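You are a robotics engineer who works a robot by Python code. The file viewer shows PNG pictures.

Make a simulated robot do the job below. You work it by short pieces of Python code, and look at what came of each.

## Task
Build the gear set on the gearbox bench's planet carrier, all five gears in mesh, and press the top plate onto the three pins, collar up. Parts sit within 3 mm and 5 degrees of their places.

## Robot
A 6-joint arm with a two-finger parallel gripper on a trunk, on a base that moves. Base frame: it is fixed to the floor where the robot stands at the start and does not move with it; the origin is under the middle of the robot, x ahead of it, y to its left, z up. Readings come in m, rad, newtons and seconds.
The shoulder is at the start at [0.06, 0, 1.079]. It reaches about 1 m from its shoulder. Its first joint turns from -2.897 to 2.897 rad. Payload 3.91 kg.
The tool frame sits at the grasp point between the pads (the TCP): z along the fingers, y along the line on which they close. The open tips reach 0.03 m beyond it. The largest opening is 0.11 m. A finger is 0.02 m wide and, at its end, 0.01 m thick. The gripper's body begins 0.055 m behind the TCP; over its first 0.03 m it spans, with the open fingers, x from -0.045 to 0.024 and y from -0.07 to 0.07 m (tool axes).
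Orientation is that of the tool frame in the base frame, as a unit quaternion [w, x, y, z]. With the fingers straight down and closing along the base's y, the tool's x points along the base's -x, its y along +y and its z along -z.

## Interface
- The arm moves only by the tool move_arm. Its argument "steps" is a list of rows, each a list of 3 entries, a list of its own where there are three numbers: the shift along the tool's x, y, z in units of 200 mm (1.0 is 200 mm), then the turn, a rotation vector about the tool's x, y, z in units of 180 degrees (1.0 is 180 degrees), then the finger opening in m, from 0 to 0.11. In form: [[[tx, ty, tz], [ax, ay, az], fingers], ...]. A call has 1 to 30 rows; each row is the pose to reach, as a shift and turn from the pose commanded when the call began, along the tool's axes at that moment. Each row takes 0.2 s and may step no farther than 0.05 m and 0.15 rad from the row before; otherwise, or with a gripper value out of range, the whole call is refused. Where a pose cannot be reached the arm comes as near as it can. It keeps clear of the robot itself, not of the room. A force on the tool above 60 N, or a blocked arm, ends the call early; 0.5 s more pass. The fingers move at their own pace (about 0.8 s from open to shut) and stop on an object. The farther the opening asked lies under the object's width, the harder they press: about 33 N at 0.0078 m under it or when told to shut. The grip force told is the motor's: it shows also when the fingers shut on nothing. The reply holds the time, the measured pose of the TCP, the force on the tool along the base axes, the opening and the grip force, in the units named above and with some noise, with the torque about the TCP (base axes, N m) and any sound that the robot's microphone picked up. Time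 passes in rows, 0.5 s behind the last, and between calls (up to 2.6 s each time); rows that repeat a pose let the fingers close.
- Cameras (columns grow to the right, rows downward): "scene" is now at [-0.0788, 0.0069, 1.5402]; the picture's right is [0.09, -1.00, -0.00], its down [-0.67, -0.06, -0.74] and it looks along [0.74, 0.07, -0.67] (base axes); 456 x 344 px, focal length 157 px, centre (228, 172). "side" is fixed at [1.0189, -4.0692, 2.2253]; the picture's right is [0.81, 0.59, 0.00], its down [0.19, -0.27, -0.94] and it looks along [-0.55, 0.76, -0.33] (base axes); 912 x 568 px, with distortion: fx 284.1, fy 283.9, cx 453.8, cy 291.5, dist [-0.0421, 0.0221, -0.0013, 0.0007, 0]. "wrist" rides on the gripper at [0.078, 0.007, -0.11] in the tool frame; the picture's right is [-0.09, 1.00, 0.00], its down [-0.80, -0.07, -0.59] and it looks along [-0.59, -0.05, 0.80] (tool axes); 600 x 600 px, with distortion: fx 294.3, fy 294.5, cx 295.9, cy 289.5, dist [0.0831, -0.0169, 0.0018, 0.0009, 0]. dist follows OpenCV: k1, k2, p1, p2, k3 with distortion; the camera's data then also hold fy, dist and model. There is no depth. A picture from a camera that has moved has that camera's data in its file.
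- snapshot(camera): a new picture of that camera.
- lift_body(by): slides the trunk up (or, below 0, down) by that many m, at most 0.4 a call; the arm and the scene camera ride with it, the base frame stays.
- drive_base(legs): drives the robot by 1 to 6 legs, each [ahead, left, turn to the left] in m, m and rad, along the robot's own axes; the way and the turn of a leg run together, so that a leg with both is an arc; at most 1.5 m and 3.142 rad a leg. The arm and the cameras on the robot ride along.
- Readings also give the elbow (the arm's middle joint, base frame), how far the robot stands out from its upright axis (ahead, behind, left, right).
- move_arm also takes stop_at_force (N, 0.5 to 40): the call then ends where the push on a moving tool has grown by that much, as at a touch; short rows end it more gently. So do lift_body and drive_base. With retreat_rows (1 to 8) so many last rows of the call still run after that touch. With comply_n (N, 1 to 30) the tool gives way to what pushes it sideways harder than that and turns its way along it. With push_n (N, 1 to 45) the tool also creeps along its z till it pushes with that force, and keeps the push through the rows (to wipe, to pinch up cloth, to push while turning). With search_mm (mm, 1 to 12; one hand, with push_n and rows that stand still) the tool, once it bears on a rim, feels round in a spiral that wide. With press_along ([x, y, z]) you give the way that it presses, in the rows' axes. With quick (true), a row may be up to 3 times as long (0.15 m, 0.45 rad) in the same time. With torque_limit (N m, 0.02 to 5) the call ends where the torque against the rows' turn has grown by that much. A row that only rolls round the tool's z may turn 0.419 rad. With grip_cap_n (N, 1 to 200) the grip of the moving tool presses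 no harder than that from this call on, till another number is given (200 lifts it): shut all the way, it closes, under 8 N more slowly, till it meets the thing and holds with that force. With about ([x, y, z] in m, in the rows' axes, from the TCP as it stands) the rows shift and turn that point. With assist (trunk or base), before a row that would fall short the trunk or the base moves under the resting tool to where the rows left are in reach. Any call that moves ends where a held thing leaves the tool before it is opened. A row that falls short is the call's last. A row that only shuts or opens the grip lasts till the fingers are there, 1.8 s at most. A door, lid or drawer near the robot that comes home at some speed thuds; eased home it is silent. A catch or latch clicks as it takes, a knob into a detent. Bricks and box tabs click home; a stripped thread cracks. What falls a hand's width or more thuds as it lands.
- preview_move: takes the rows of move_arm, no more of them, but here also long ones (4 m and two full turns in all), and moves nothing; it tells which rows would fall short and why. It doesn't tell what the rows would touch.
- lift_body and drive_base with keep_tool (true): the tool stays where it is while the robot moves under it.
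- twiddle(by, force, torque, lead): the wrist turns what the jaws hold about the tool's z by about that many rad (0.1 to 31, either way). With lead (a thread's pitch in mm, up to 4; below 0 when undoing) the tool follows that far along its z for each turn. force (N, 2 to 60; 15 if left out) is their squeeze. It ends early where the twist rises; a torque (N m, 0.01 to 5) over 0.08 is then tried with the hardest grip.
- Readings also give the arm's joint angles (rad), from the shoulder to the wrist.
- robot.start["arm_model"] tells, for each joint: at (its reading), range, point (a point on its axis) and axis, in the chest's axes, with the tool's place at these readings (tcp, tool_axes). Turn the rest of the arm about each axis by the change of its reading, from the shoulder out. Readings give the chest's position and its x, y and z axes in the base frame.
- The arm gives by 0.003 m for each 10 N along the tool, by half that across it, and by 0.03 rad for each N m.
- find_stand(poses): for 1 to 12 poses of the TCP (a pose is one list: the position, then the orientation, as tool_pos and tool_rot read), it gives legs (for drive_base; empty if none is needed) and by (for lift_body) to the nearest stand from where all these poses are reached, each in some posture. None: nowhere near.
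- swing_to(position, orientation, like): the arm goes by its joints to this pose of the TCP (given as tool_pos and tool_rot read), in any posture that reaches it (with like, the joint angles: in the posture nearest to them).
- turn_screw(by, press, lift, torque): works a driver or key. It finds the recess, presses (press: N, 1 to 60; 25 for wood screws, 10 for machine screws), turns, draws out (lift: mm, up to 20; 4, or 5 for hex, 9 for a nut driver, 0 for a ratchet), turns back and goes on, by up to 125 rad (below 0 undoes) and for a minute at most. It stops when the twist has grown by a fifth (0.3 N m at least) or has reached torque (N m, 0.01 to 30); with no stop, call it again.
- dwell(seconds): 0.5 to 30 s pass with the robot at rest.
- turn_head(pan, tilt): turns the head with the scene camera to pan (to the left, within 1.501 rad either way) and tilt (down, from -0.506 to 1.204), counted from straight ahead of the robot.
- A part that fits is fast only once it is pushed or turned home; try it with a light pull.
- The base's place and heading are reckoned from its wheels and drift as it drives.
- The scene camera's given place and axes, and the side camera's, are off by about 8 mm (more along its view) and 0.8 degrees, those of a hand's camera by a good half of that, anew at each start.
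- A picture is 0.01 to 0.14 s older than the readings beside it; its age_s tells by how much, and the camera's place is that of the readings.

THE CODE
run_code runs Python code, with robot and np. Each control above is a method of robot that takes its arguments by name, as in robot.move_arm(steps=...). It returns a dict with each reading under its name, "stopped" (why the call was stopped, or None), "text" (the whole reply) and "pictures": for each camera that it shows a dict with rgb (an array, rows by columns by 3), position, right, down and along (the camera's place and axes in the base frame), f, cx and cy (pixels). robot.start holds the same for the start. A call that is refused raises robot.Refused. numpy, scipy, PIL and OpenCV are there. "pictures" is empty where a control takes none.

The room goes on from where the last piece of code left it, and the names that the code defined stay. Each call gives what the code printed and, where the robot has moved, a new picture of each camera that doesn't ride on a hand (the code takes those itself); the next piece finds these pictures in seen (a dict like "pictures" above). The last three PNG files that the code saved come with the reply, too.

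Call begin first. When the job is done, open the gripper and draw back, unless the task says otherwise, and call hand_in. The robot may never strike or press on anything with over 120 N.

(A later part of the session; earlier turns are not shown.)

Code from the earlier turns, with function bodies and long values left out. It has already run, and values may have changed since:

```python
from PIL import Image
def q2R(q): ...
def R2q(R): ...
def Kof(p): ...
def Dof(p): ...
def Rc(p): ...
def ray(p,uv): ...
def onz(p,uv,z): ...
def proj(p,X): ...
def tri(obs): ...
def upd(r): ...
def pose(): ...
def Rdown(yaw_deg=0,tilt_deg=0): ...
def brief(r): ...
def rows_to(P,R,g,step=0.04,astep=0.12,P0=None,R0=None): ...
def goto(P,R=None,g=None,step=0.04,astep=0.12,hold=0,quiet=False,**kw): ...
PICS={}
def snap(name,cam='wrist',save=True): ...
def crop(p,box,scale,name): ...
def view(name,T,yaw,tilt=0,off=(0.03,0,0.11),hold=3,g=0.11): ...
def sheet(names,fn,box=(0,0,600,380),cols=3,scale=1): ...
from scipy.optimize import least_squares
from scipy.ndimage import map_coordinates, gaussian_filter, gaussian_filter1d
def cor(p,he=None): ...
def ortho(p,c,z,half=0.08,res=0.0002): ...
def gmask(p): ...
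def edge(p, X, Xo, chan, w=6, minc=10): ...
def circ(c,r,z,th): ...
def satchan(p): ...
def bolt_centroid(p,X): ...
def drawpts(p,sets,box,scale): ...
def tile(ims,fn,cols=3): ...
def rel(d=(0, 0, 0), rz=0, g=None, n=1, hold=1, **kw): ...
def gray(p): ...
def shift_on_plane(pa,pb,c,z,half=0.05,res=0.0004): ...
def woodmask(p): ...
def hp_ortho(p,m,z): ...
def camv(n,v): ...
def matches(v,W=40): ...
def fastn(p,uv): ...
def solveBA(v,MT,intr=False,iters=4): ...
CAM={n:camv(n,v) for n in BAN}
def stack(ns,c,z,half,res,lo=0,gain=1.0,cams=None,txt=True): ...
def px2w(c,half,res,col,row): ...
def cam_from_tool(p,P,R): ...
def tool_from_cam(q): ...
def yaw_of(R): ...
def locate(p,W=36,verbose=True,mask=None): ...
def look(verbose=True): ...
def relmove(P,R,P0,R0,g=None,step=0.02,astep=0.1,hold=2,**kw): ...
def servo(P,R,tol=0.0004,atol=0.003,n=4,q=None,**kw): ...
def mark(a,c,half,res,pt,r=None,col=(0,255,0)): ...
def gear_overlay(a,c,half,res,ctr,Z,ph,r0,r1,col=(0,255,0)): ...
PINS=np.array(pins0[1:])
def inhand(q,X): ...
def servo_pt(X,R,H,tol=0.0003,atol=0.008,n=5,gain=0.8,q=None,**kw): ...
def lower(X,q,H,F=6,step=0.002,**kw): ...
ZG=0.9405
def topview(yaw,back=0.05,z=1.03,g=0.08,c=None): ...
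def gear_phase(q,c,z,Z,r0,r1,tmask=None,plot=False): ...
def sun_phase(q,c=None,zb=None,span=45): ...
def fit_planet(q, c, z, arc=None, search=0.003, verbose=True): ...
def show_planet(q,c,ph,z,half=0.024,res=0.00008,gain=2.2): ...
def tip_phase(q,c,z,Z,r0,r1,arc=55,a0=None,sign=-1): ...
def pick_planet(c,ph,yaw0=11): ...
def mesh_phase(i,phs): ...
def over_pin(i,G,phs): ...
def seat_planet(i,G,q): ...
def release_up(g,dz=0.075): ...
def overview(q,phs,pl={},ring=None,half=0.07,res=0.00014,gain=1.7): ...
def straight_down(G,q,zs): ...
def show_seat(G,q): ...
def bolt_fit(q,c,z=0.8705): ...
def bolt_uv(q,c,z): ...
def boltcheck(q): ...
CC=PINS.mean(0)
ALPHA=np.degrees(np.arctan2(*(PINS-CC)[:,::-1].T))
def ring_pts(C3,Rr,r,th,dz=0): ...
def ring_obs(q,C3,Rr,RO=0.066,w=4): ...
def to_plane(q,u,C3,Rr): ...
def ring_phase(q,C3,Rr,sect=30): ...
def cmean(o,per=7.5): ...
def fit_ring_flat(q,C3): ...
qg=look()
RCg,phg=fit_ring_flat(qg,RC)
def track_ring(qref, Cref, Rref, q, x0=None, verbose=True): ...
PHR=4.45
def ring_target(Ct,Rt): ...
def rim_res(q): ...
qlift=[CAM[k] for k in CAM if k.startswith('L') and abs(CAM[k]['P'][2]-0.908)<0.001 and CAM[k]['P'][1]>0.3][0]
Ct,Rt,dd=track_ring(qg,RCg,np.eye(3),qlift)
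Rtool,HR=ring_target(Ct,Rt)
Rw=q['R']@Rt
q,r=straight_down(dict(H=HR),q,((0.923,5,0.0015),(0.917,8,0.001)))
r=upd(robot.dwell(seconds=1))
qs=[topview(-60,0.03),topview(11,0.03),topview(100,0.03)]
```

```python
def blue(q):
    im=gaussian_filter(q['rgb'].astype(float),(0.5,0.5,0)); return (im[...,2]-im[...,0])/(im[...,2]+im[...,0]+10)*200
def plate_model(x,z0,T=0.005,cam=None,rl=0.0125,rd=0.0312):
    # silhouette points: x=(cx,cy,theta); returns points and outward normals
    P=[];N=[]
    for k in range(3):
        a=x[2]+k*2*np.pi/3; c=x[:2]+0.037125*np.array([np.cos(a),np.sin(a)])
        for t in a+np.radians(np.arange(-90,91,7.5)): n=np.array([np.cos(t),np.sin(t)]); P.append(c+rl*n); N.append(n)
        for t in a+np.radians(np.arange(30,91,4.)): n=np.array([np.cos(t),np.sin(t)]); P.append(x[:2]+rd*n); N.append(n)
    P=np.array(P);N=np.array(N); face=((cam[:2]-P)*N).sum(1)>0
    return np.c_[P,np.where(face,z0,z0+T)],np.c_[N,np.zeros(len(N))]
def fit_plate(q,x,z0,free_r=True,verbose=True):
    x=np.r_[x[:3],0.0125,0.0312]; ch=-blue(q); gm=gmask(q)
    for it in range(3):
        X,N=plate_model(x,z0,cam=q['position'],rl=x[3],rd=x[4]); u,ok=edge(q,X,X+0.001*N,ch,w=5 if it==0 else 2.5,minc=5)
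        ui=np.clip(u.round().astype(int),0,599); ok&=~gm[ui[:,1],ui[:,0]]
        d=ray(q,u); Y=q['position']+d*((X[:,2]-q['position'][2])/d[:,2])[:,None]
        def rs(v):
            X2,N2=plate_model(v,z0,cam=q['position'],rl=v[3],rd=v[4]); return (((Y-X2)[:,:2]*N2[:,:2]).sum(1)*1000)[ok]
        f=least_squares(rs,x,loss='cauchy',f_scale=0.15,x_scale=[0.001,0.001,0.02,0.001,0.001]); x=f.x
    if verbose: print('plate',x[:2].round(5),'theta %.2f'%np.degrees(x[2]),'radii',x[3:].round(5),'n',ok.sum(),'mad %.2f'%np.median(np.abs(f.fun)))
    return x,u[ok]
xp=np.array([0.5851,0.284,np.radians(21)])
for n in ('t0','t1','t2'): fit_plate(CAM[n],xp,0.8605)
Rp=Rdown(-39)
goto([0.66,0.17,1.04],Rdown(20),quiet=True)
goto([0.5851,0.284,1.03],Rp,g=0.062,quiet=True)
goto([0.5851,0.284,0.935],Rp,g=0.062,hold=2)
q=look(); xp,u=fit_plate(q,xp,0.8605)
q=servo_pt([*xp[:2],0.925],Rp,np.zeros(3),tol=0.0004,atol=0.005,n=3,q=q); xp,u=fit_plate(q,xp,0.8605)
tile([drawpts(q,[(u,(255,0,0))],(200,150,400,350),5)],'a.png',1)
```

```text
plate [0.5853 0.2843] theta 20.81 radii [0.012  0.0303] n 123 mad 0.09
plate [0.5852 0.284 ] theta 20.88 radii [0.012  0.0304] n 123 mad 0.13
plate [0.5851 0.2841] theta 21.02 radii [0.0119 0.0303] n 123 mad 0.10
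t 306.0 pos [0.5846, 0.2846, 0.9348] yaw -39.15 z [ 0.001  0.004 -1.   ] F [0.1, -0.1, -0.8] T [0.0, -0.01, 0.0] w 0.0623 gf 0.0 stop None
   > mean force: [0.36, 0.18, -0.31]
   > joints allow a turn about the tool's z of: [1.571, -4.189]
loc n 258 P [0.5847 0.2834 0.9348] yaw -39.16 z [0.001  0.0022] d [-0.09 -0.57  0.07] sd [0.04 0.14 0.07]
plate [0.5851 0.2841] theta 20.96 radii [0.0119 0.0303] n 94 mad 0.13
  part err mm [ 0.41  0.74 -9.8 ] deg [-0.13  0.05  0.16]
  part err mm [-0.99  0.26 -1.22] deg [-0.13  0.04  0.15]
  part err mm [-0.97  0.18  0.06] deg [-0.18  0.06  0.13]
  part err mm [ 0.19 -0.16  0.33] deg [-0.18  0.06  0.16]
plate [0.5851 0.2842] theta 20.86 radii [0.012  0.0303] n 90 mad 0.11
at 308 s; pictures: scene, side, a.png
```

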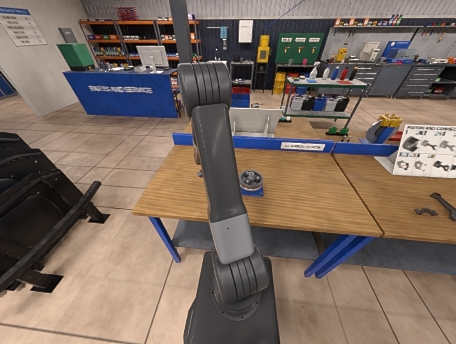

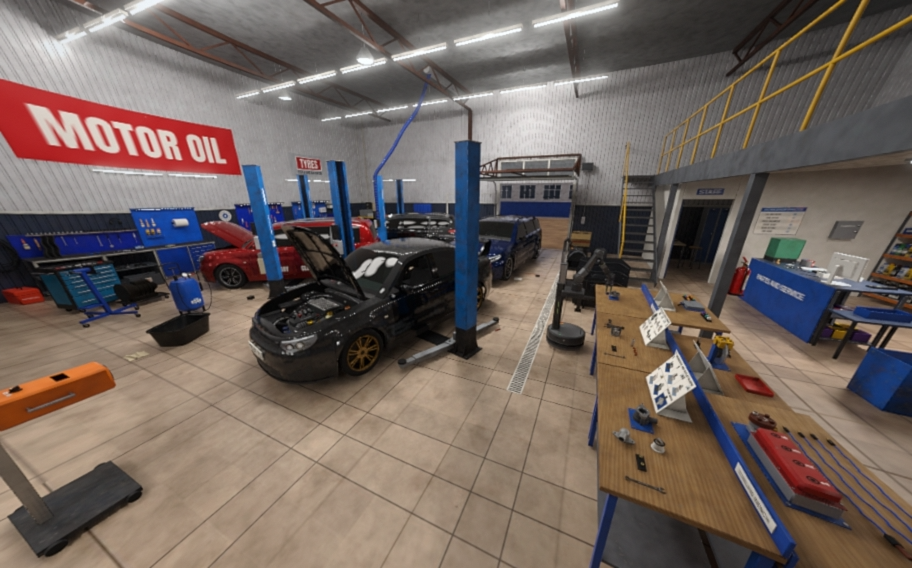

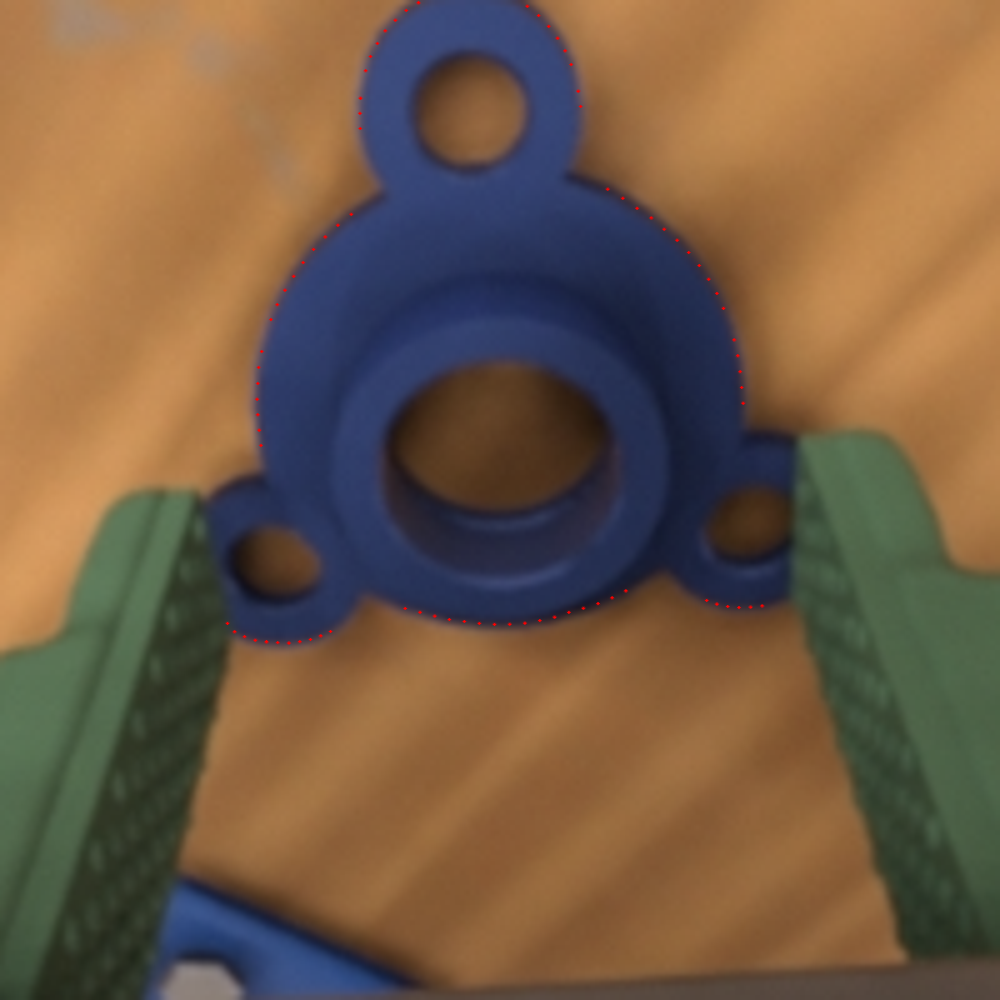

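```python
Rp=Rdown(20.9)
goto([0.5851,0.2841,0.93],Rp,g=0.054,hold=2,quiet=True)
q=look(); xp,u=fit_plate(q,xp,0.8605)
q=servo_pt([*xp[:2],0.918],Rp,np.zeros(3),tol=0.0004,atol=0.005,n=3,q=q)
r=relmove([*xp[:2],0.897],q['R'],q['P'],q['R'],step=0.003,stop_at_force=6); brief(r)
q=look()
r=rel(g=0.0,hold=6); brief(r)
qg=look(); xg,u=fit_plate(qg,xp,0.8605)
r=rel((0,0,-0.03),n=5,hold=2); brief(r)
q=look(); HP=inhand(qg,[*xg[:2],0.8605]); pos=q['P']+q['R']@HP; xl,u2=fit_plate(q,np.r_[pos[:2],xg[2]],pos[2]); print('moved',(xl[:2]-pos[:2])*1000, np.degrees(xl[2])-yaw_of(q['R']),np.degrees(xg[2])-yaw_of(qg['R']),HP)
tile([drawpts(qg,[(u,(255,0,0))],(190,150,410,350),4),drawpts(q,[(u2,(255,0,0))],(190,150,410,350),4)],'a.png',2)
```

```text
loc n 197 P [0.5841 0.2845 0.9301] yaw 20.67 z [ 0.0048 -0.01  ] d [-0.04  0.55 -0.32] sd [0.06 0.14 0.11]
plate [0.5854 0.284 ] theta 20.77 radii [0.012  0.0303] n 123 mad 0.12
  part err mm [  1.26  -0.46 -12.14] deg [0.57 0.28 0.23]
  part err mm [-0.62  0.14 -0.3 ] deg [ 0.13  0.02 -0.25]
  part err mm [0.72 0.06 0.11] deg [ 0.13 -0.   -0.21]
  part err mm [-0.45  0.28 -0.19] deg [ 0.15  0.03 -0.19]
t 314.7 pos [0.586, 0.2842, 0.8967] yaw 21.09 z [-0.002 -0.002 -1.   ] F [0.7, -0.5, 0.2] T [0.01, -0.01, -0.01] w 0.0541 gf 0.1 stop None
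   > mean force: [-0.3, 0.02, 0.31]
   > joints allow a turn about the tool's z of: [2.793, -3.142]
loc n 123 P [0.5857 0.2841 0.8972] yaw 21.08 z [ 0.0006 -0.0028] d [-0.35 -0.19 -0.12] sd [0.05 0.2  0.12]
t 316.7 pos [0.5861, 0.2842, 0.8963] yaw 21.20 z [-0.002 -0.002 -1.   ] F [0.8, -0.1, 0.2] T [0.05, -0.04, 0.0] w 0.0393 gf 33.3 stop None
   > mean force: [-0.24, 0.07, 0.08]
   > joints allow a turn about the tool's z of: [2.793, -3.142]
loc n 132 P [0.5858 0.2842 0.8967] yaw 21.15 z [-0.0013 -0.0027] d [-0.05 -0.73 -0.09] sd [0.05 0.19 0.12]
plate [0.5856 0.2841] theta 20.89 radii [0.0121 0.0304] n 98 mad 0.14
t 318.2 pos [0.5845, 0.2839, 0.9268] yaw 21.09 z [-0.001 -0.004 -1.   ] F [-0.7, 0.6, -2.2] T [0.0, 0.0, 0.0] w 0.0393 gf 32.8 stop None
   > mean force: [-0.16, -0.16, -1.92]
   > joints allow a turn about the tool's z of: [2.793, -3.142]
loc n 191 P [0.5849 0.2839 0.9267] yaw 21.10 z [-0.001  -0.0048] d [-0.32 -0.42 -0.41] sd [0.05 0.14 0.11]
plate [0.5844 0.2838] theta 20.66 radii [0.0118 0.0303] n 97 mad 0.11
moved [-0.3682  0.0391] -0.43341511593847315 -0.2567542609623352 [0.0001 0.0001 0.0362]
at 318 s; pictures: scene, side, a.png
```

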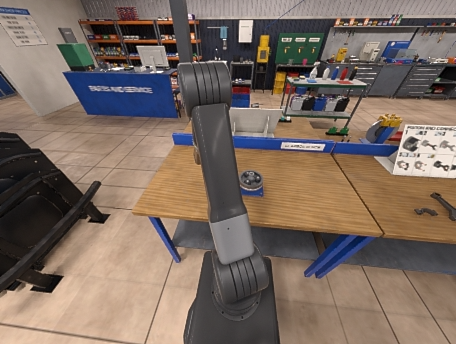

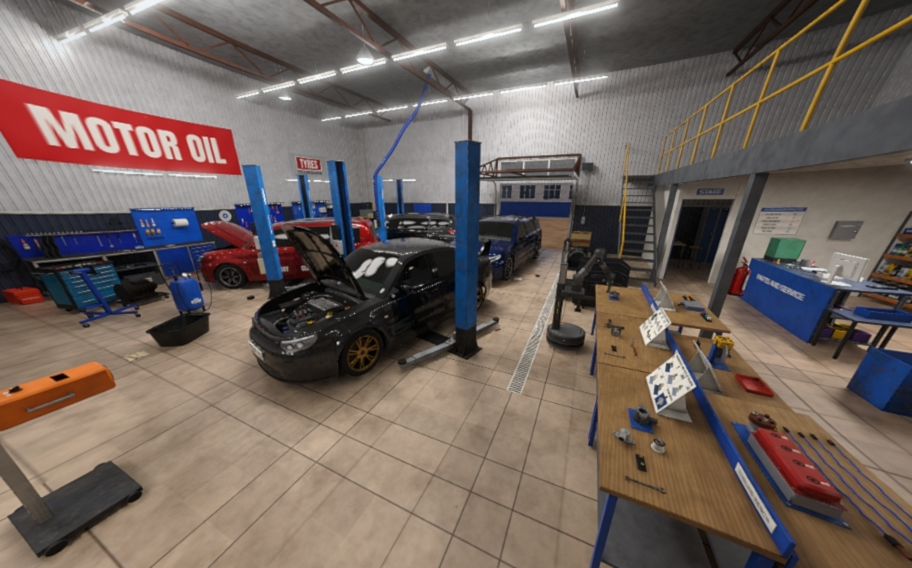

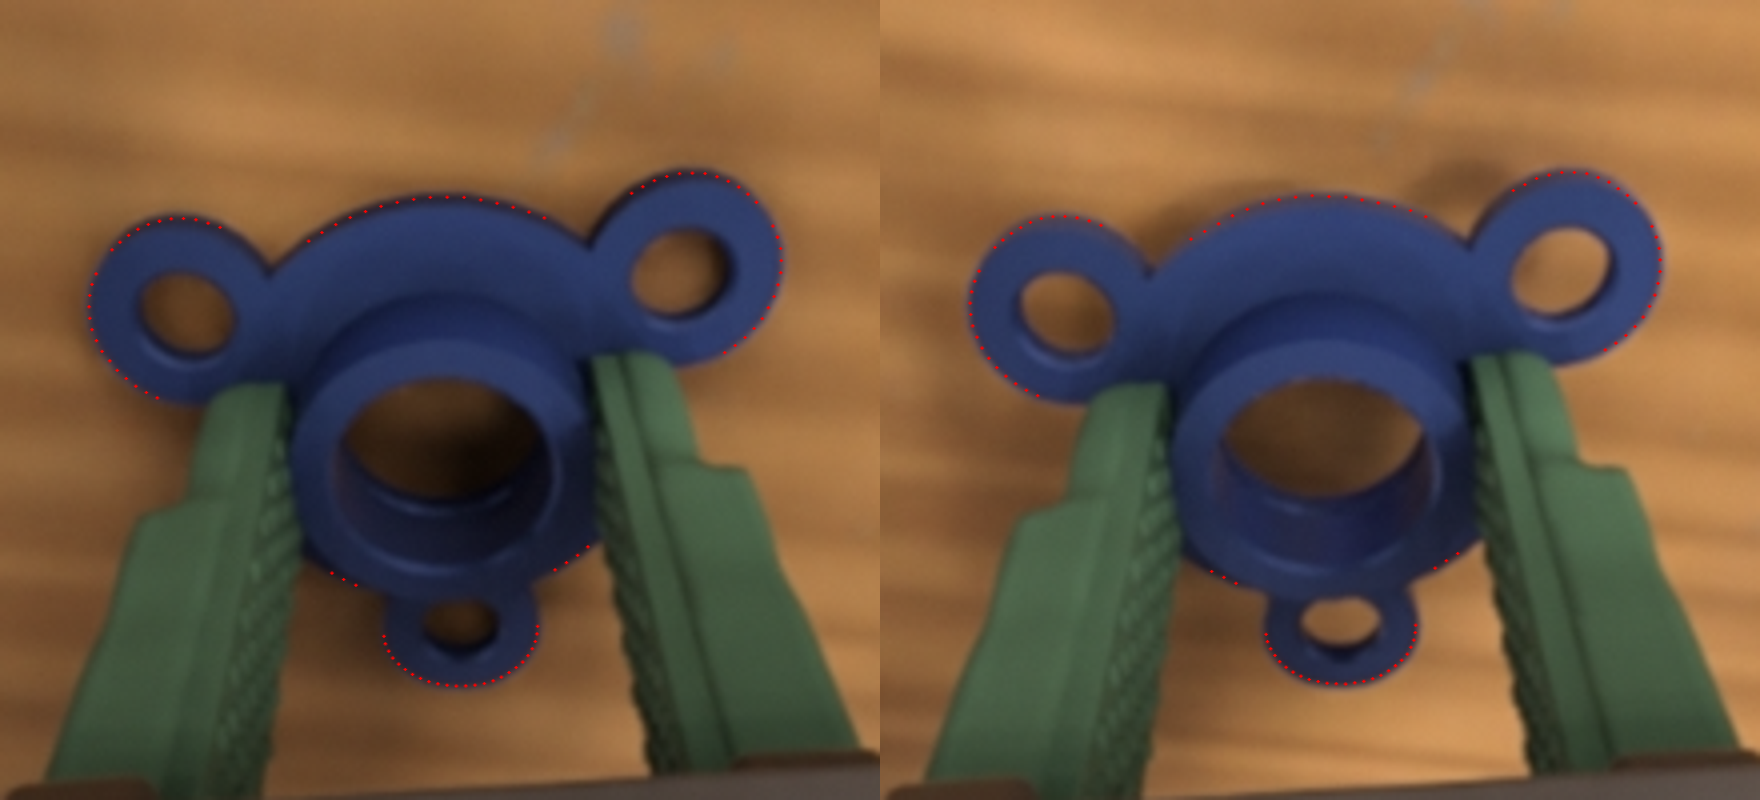

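```python
HP=np.array([0.0003,0.0001,0.0362]); thp=np.mean(ALPHA-np.array([0,-120,120])); print(thp)
Rp=Rdown(thp+0.33)
P0,R0=pose(); goto([P0[0],P0[1],1.035],R0,step=0.02,quiet=True)
goto([*CC,1.035],Rp,step=0.02,hold=2,quiet=True)
q=servo_pt([*CC,0.980],Rp,HP,n=2,tol=0.0006,atol=0.005,step=0.006); print(boltcheck(q))
q,r=lower([*CC,0.9535],q,HP,F=4,step=0.003)
q=servo_pt([*CC,0.9535],Rp,HP,n=5,tol=0.0003,atol=0.004,q=q); print(boltcheck(q))
pos=q['P']+q['R']@HP; xl,u2=fit_plate(q,np.r_[pos[:2],np.radians(thp)],pos[2])
def plate_view(q,zs):
    ims=[]
    for z in zs:
        a=np.clip(ortho(q,CC,z,0.055,0.000125)*1.6,0,255).astype(np.uint8)
        for P_ in PINS: mark(a,CC,0.055,0.000125,P_,0.006)
        ims.append(a)
    tile(ims,'a.png',2)
plate_view(q,(0.949,pos[2]+0.005))
```

```text
40.843574214898034
  part err mm [  1.14   0.93 -20.08] deg [-0.07 -0.03  0.38]
  part err mm [0.31 0.28 0.62] deg [-0.05 -0.13 -0.1 ]
[(1, [-0.08, -0.37])]
t 325.8 pos [0.6794, 0.1308, 0.9894] yaw 41.33 z [-0.003  0.001 -1.   ] F [-0.5, -0.6, -2.2] T [0.02, 0.01, 0.0] w 0.0393 gf 32.7 stop None
   > mean force: [-0.13, 0.27, -1.87]
   > joints allow a turn about the tool's z of: [3.491, -2.443]
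   part at [0.6789 0.1305 0.9536] off [0.23 0.46 0.1 ] yaw 41.28
  part err mm [-0.23 -0.46 -0.1 ] deg [-0.04 -0.13 -0.11]
  part err mm [-0.24 -0.51 -0.2 ] deg [-0.04 -0.13 -0.11]
  part err mm [0.68 0.06 0.02] deg [-0.02 -0.13 -0.1 ]
  part err mm [-0.4  -0.06  0.34] deg [-0.05 -0.16 -0.13]
  part err mm [-0.33  0.13 -0.57] deg [-0.06 -0.12 -0.11]
  part err mm [ 0.36  0.57 -0.2 ] deg [-0.02 -0.13 -0.1 ]
[(1, [-0.12, -0.55])]
plate [0.6779 0.1295] theta 40.87 radii [0.0125 0.0308] n 96 mad 0.18
at 329 s; pictures: scene, side, a.png
```

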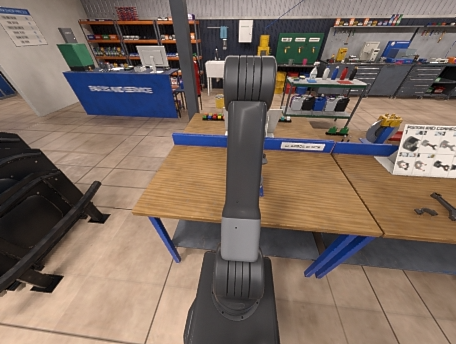

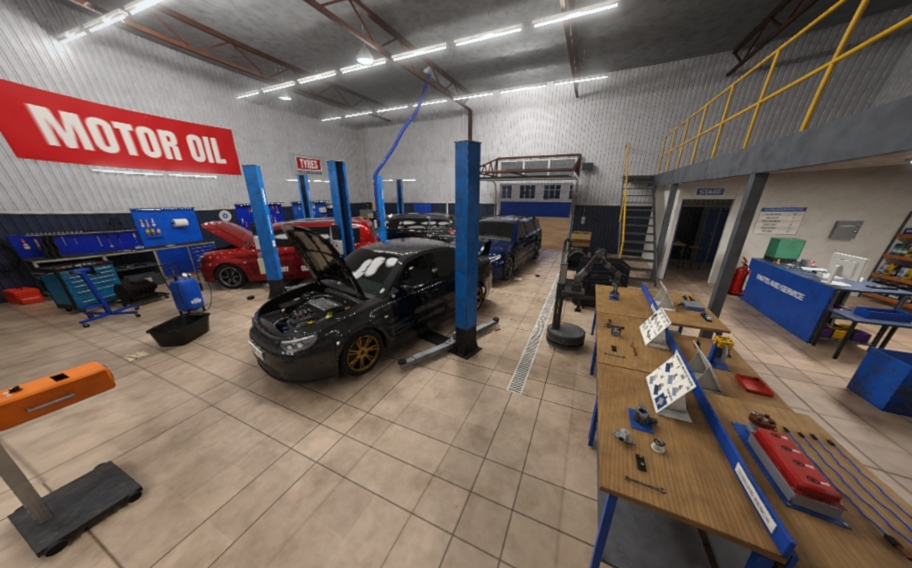

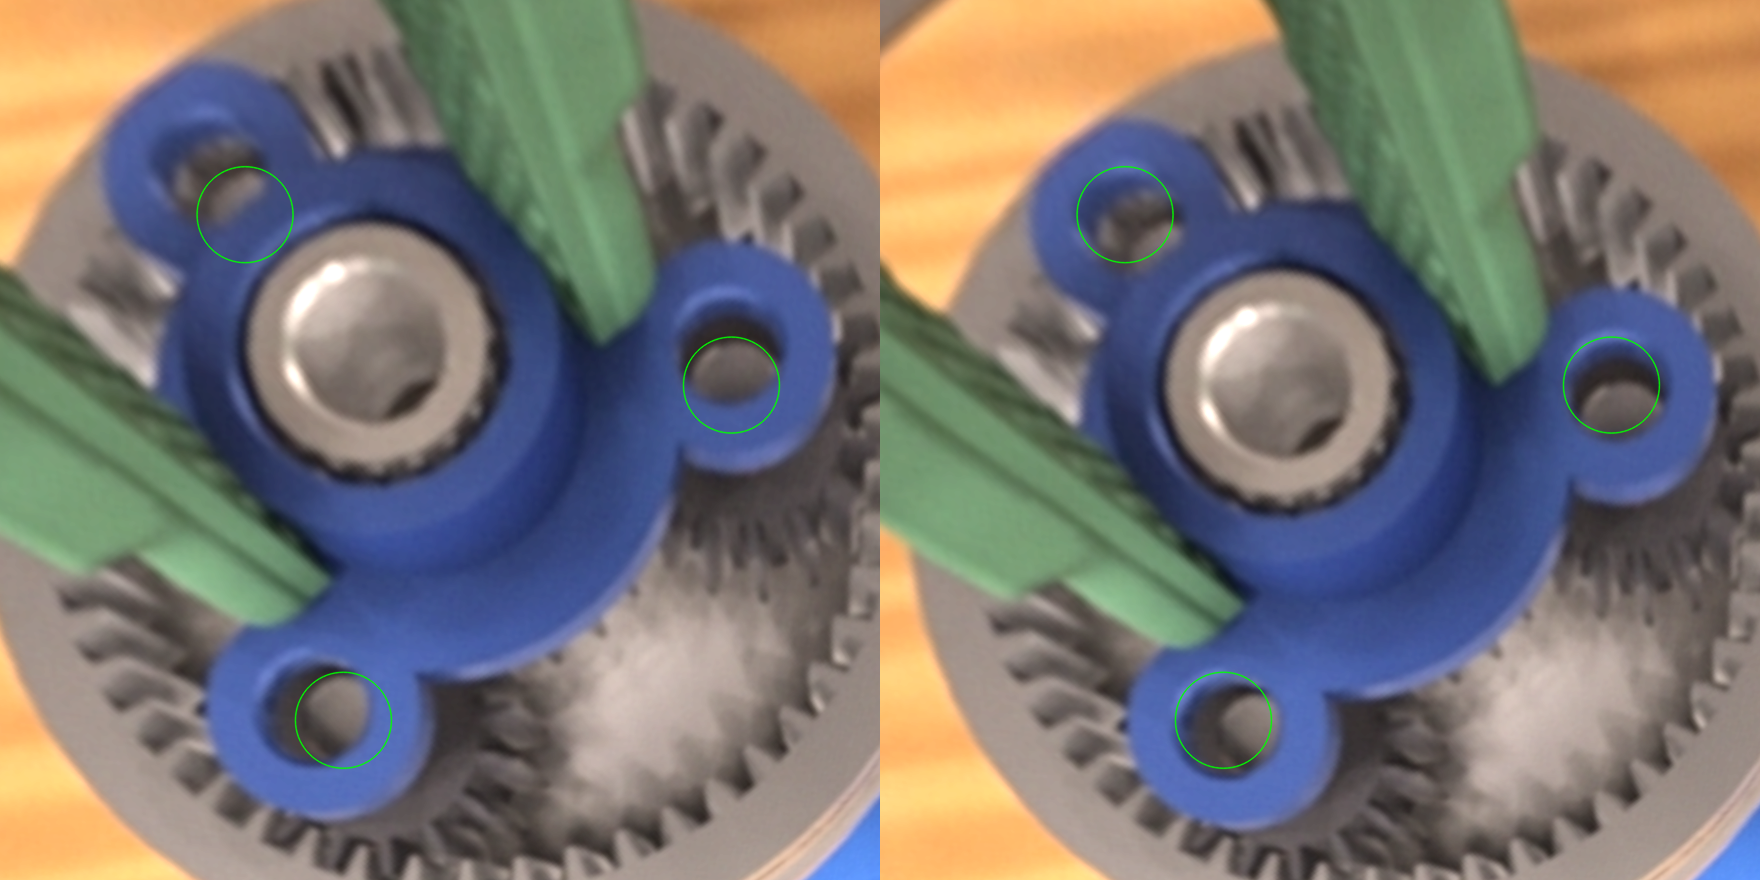

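```python
q,r=lower([CC[0]+0.0001,CC[1]-0.0003,0.940],q,HP,F=7,step=0.0008)
r=upd(robot.dwell(seconds=1)); brief(r); print(boltcheck(q))
pos=q['P']+q['R']@HP; xl,u2=fit_plate(q,np.r_[pos[:2],np.radians(thp)],pos[2])
plate_view(q,(0.949,pos[2]+0.005))
```

```text
t 332.2 pos [0.679, 0.1308, 0.9833] yaw 41.33 z [-0.003  0.003 -1.   ] F [0.1, 0.0, -1.0] T [-0.01, -0.02, 0.02] w 0.0393 gf 32.3 stop stopped in row 12: the force on the tool changed by as much as was asked; the commanded pose now lies on the row's line, as far along as the tool got
   > joints allow a turn about the tool's z of: [3.491, -2.443]
   > stopped in row 12: the force on the tool changed by as much as was asked; the commanded pose now lies on the row's line, as far along as the tool got
   part at [0.6786 0.1299 0.9473] off [-0.15  0.21  7.27] yaw 41.28
t 333.2 pos [0.6789, 0.1308, 0.9833] yaw 41.33 z [-0.003  0.001 -1.   ] F [1.2, -0.2, -1.9] T [-0.01, 0.0, 0.01] w 0.0393 gf 33.4 stop None
   > mean force: [0.47, -0.33, -1.4]
[(1, [-0.07, -0.45])]
plate [0.6783 0.13  ] theta 40.88 radii [0.0125 0.0306] n 97 mad 0.16
at 333 s; pictures: scene, side, a.png
```

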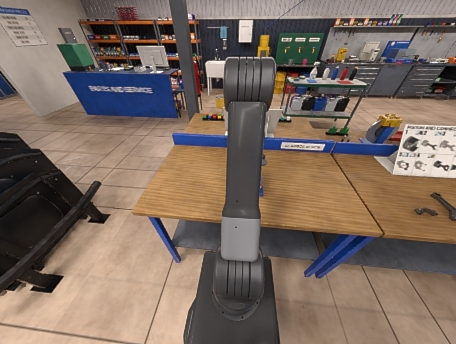

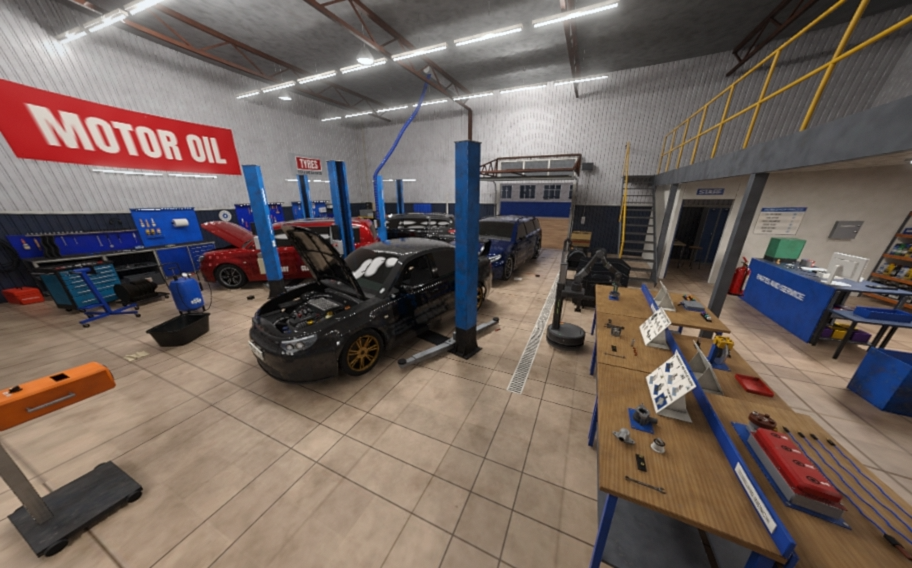

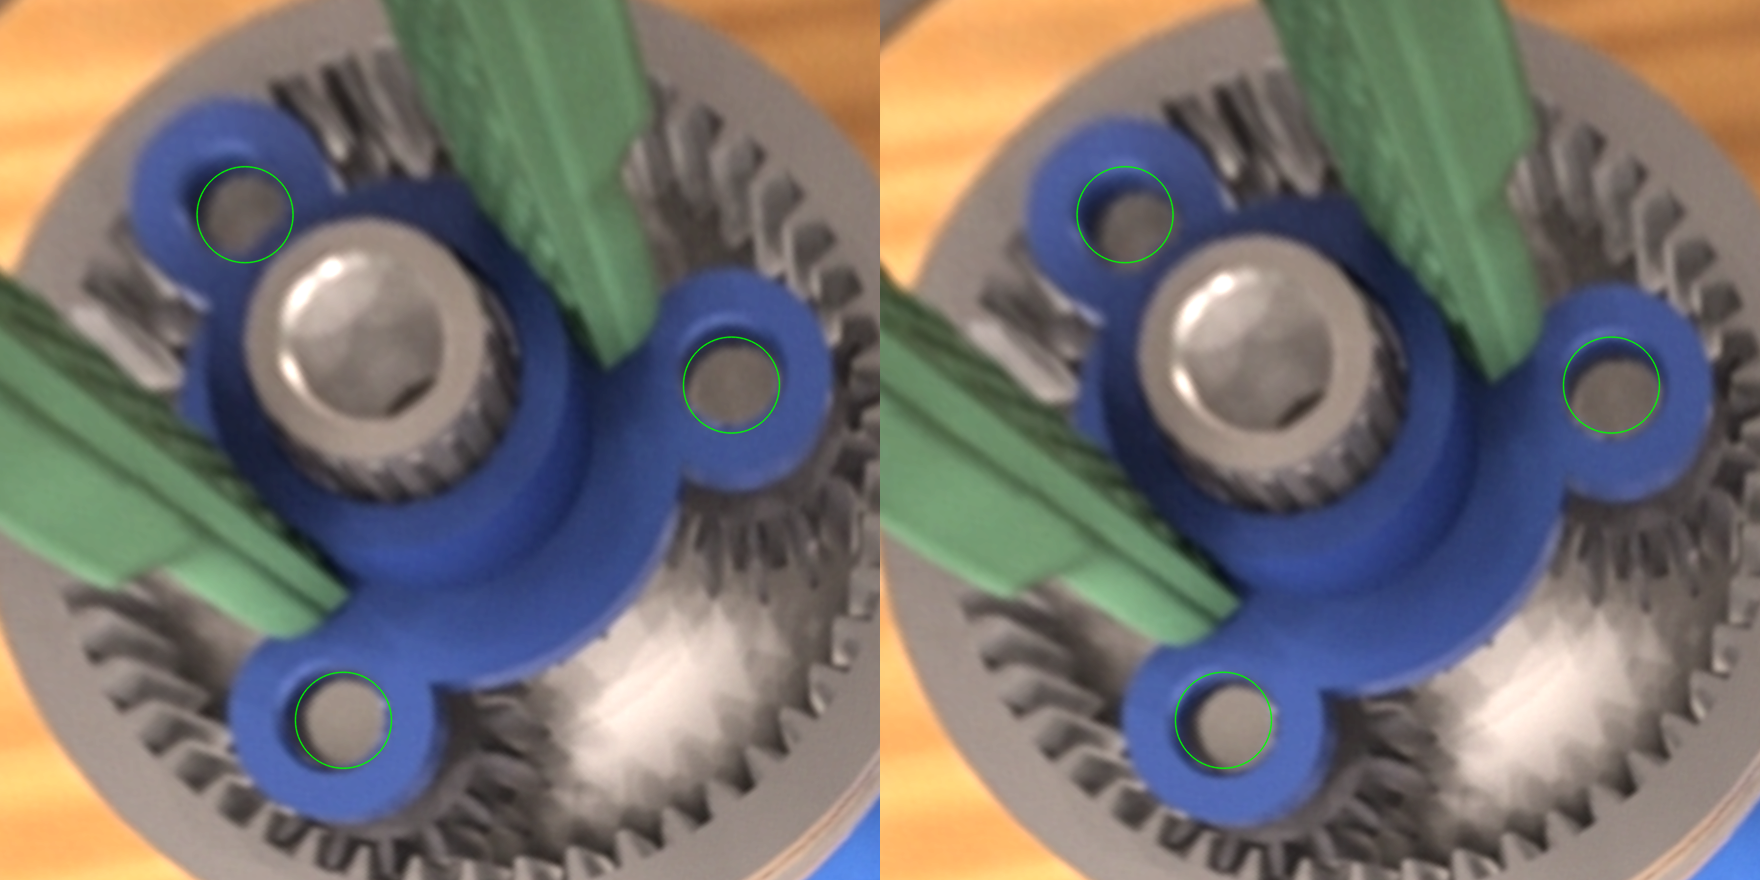

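```python
cur=q['P']+q['R']@HP
q,r=lower([cur[0],cur[1],0.9345],q,HP,F=20,step=0.0007)
r=upd(robot.dwell(seconds=1)); brief(r)
pos=q['P']+q['R']@HP; xl,u2=fit_plate(q,np.r_[pos[:2],np.radians(thp)],pos[2])
plate_view(q,(0.949,pos[2]+0.005))
```

```text
t 337.6 pos [0.6779, 0.129, 0.9777] yaw 41.33 z [ 0.  0. -1.] F [-1.4, -2.9, 16.3] T [-0.1, 0.05, -0.03] w 0.0393 gf 32.9 stop None
   > mean force: [-0.75, -1.34, 15.93]
   > joints allow a turn about the tool's z of: [3.491, -2.443]
   > heard: snap
   part at [0.6787 0.1296 0.9414] off [ 0.15 -0.3   6.86] yaw 41.30
t 338.6 pos [0.6779, 0.129, 0.9777] yaw 41.33 z [ 0.  0. -1.] F [-0.8, -2.1, 16.5] T [-0.08, 0.05, -0.02] w 0.0393 gf 32.8 stop None
   > mean force: [-0.49, -1.91, 16.12]
plate [0.6788 0.1298] theta 40.80 radii [0.0127 0.0309] n 97 mad 0.14
at 339 s; pictures: scene, side, a.png
```

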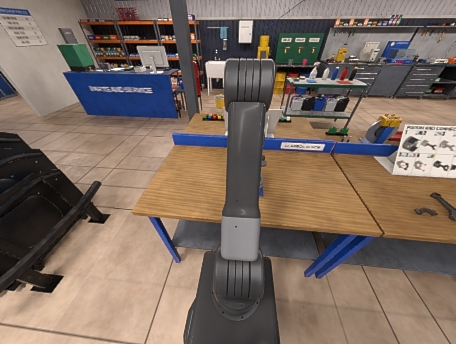

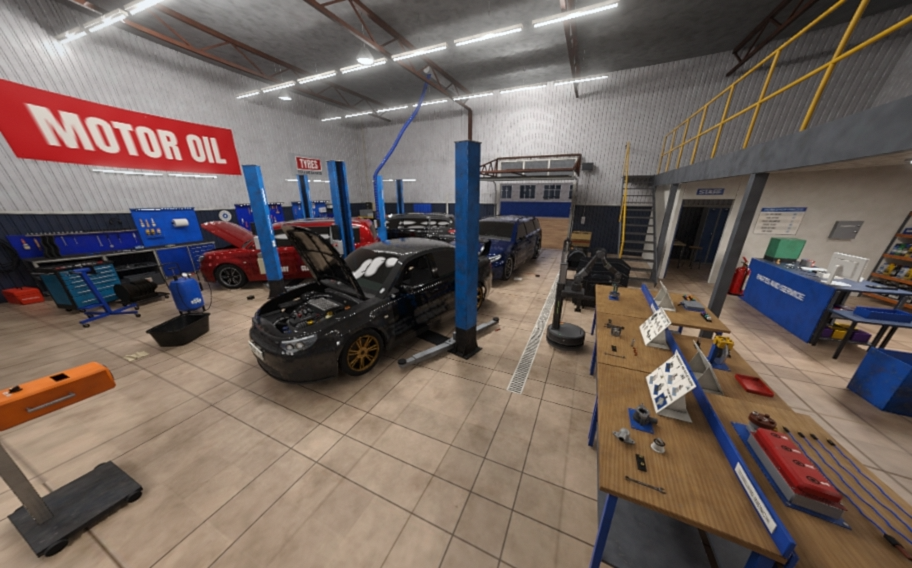

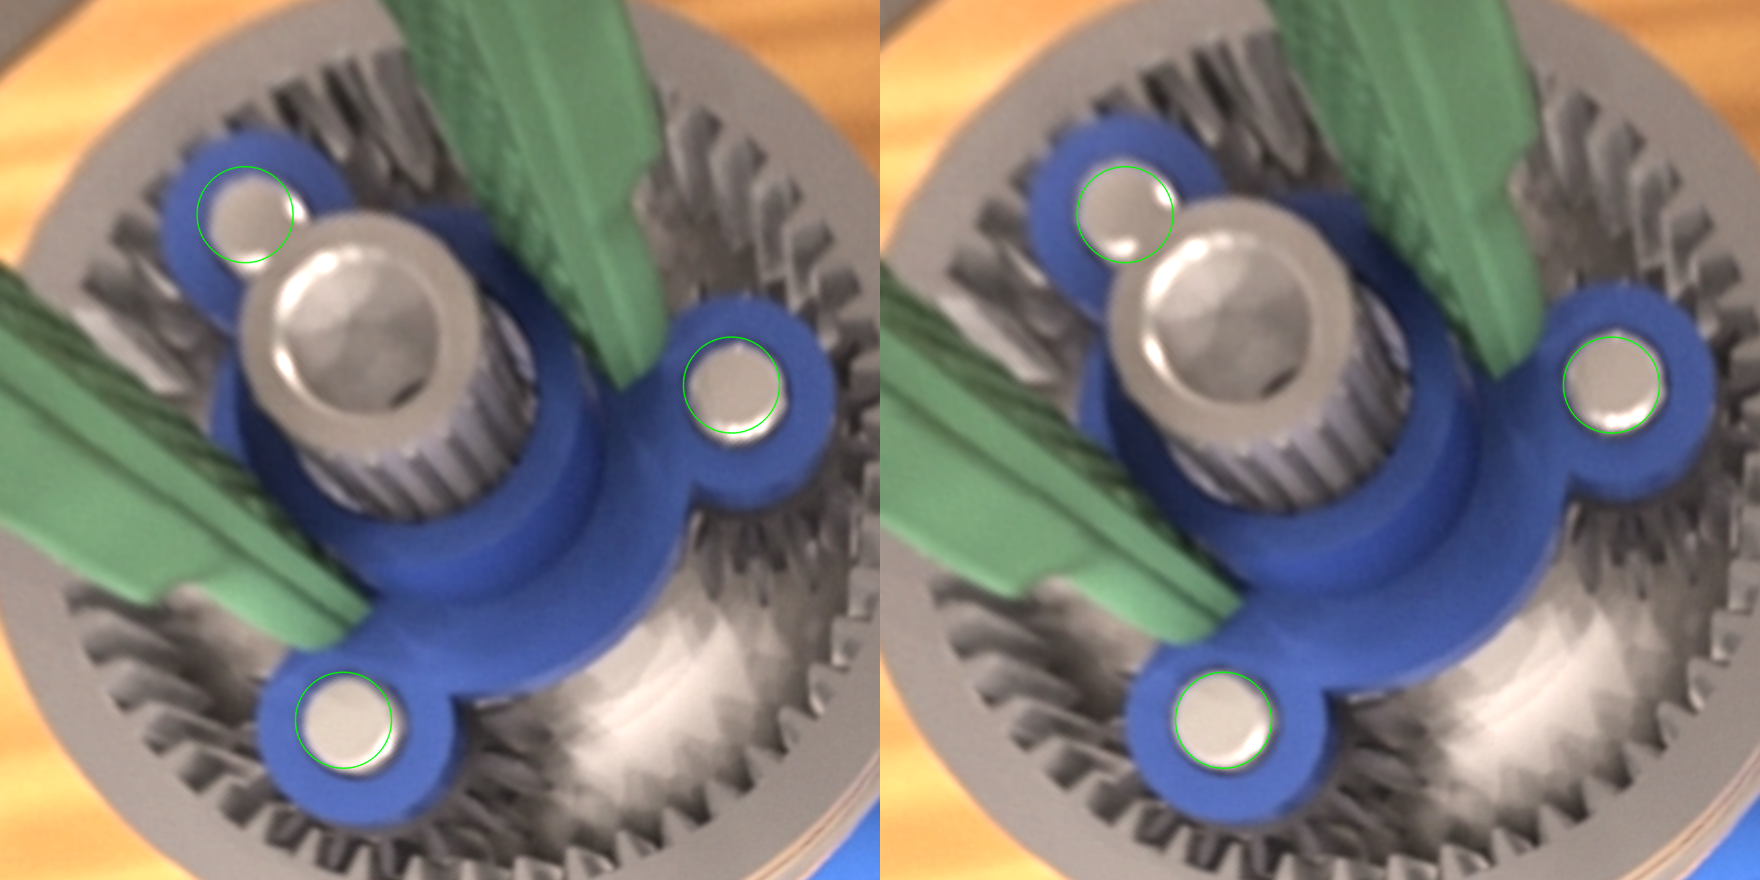

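```python
r=rel((0,0,0.0035),n=5,hold=3,stop_at_force=14); brief(r); q=look(False); print('plate bottom',q['P']+q['R']@HP)
for i in range(10):
    r=upd(robot.dwell(seconds=0.6)); fz=r['ft_force'][2]
    q=look(False); print(i,'Fz',r['ft_force'],'plate bottom',(q['P']+q['R']@HP))
    if fz<-5.0 or (q['P']+q['R']@HP)[2]>0.9425: break
    dz=float(np.clip((fz+6)*0.0003,0.0006,0.004))
    r=rel((0,0,-dz),n=4,hold=2)
    if r['stopped'] or 'heard' in r['text']: brief(r)
```

```text
t 340.4 pos [0.6786, 0.1299, 0.9767] yaw 41.58 z [ 0.002  0.001 -1.   ] F [-1.1, -3.3, 21.1] T [-0.02, 0.02, 0.1] w 0.0393 gf 33.1 stop None
   > mean force: [-0.93, -2.5, 21.7]
   > joints allow a turn about the tool's z of: [3.491, -2.443]
plate bottom [0.6789 0.1297 0.9407]
0 Fz [-1.3, -2.8, 21.5] plate bottom [0.6789 0.1298 0.9407]
1 Fz [-0.6, -2.5, 12.9] plate bottom [0.6789 0.1296 0.9407]
2 Fz [-0.5, -2.3, 4.4] plate bottom [0.6789 0.1296 0.9407]
3 Fz [-0.1, 1.0, -8.3] plate bottom [0.6789 0.1297 0.9407]
at 347 s; pictures: scene, side
```

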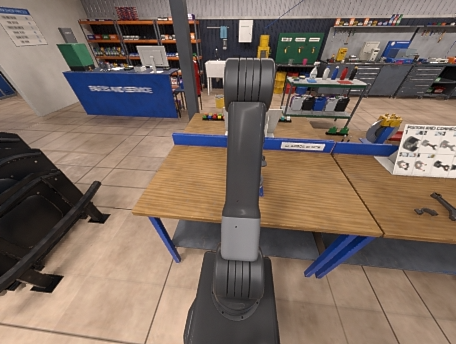

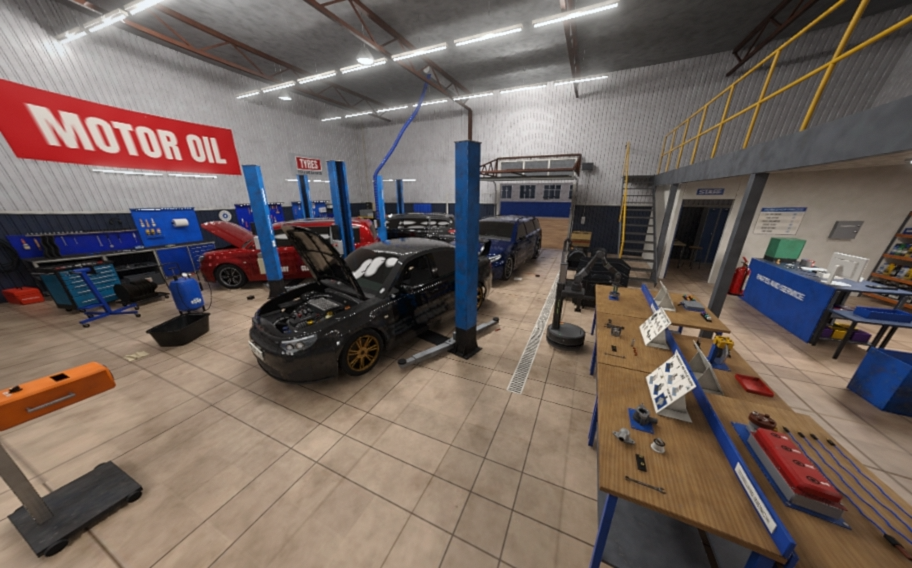

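```python
r=rel((0,0,0.0022),n=3,hold=3); brief(r)
release_up(0.048,dz=0.06)
qs=[topview(41,0.03),topview(-40,0.03),topview(120,0.03)]
for k in qs:
    fit_ring_flat(k,np.r_[CC,ZG]); fit_plate(k,np.r_[CC,np.radians(thp)],0.9407)
tile([overview(k,None,half=0.072,res=0.00016,gain=1.7) for k in qs[:2]],'a.png',2)
goto([*CC,1.06],Rdown(11),quiet=True)
view('f0',[*CC,0.94],11,tilt=-32,off=(0.0,0,0.115))
crop(PICS['f0'],(170,90,430,320),4,'b.png')
Image.open('b.png').rotate(180).save('b.png')
```

```text
t 347.9 pos [0.6786, 0.1299, 0.9767] yaw 41.58 z [ 0.001 -0.002 -1.   ] F [-1.8, 0.3, -0.6] T [-0.06, -0.18, 0.16] w 0.0393 gf 32.6 stop None
   > mean force: [-1.08, 1.19, -1.3]
   > joints allow a turn about the tool's z of: [3.491, -2.443]
t 349.3 pos [0.6793, 0.1294, 0.9763] yaw 41.47 z [ 0.002  0.001 -1.   ] F [0.4, -0.9, 2.1] T [-0.04, -0.01, 0.05] w 0.0482 gf 0.1 stop None
   > mean force: [-0.31, 0.22, 0.99]
   > joints allow a turn about the tool's z of: [3.491, -2.443]
t 350.6 pos [0.6789, 0.1307, 1.0011] yaw 41.47 z [ 0.001  0.003 -1.   ] F [-1.1, -0.1, 0.2] T [0.0, -0.01, -0.01] w 0.0482 gf 0.1 stop None
   > joints allow a turn about the tool's z of: [3.491, -2.443]
t 351.5 pos [0.6777, 0.1294, 1.0352] yaw 41.47 z [ 0.001  0.003 -1.   ] F [0.5, 0.8, 0.3] T [-0.02, 0.01, -0.02] w 0.0482 gf 0.1 stop None
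   > joints allow a turn about the tool's z of: [3.491, -2.443]
loc n 44 P [0.7023 0.1507 1.0311] yaw 40.88 z [-0.0019  0.0024] d [-0.73 -0.32  0.32] sd [0.14 0.34 0.21]
loc n 80 P [0.7015 0.1107 1.031 ] yaw -39.84 z [ 0.0001 -0.0038] d [-0.78 -0.44  0.48] sd [0.14 0.33 0.13]
loc n 81 P [0.6628 0.1547 1.0296] yaw 119.51 z [-0.0005  0.0028] d [-0.24  0.49 -0.03] sd [0.15 0.35 0.08]
ring [0.6789 0.1288 0.9405] 162 0.25 gap phase 3.36
plate [0.6791 0.13  ] theta 40.91 radii [0.0129 0.0307] n 123 mad 0.12
ring [0.6792 0.1299 0.9405] 148 0.09 gap phase 3.49
plate [0.679  0.1301] theta 40.93 radii [0.013  0.0309] n 123 mad 0.10
ring [0.6792 0.1288 0.9405] 140 0.19 gap phase 3.35
plate [0.6786 0.1299] theta 40.99 radii [0.0129 0.0308] n 123 mad 0.13
f0 [0.6185, 0.1209, 1.0374] [-0.042, 0.339, 0.0, 2.039, -0.112, 0.209, 0.152]
at 367 s; pictures: scene, side, a.png, b.png
```

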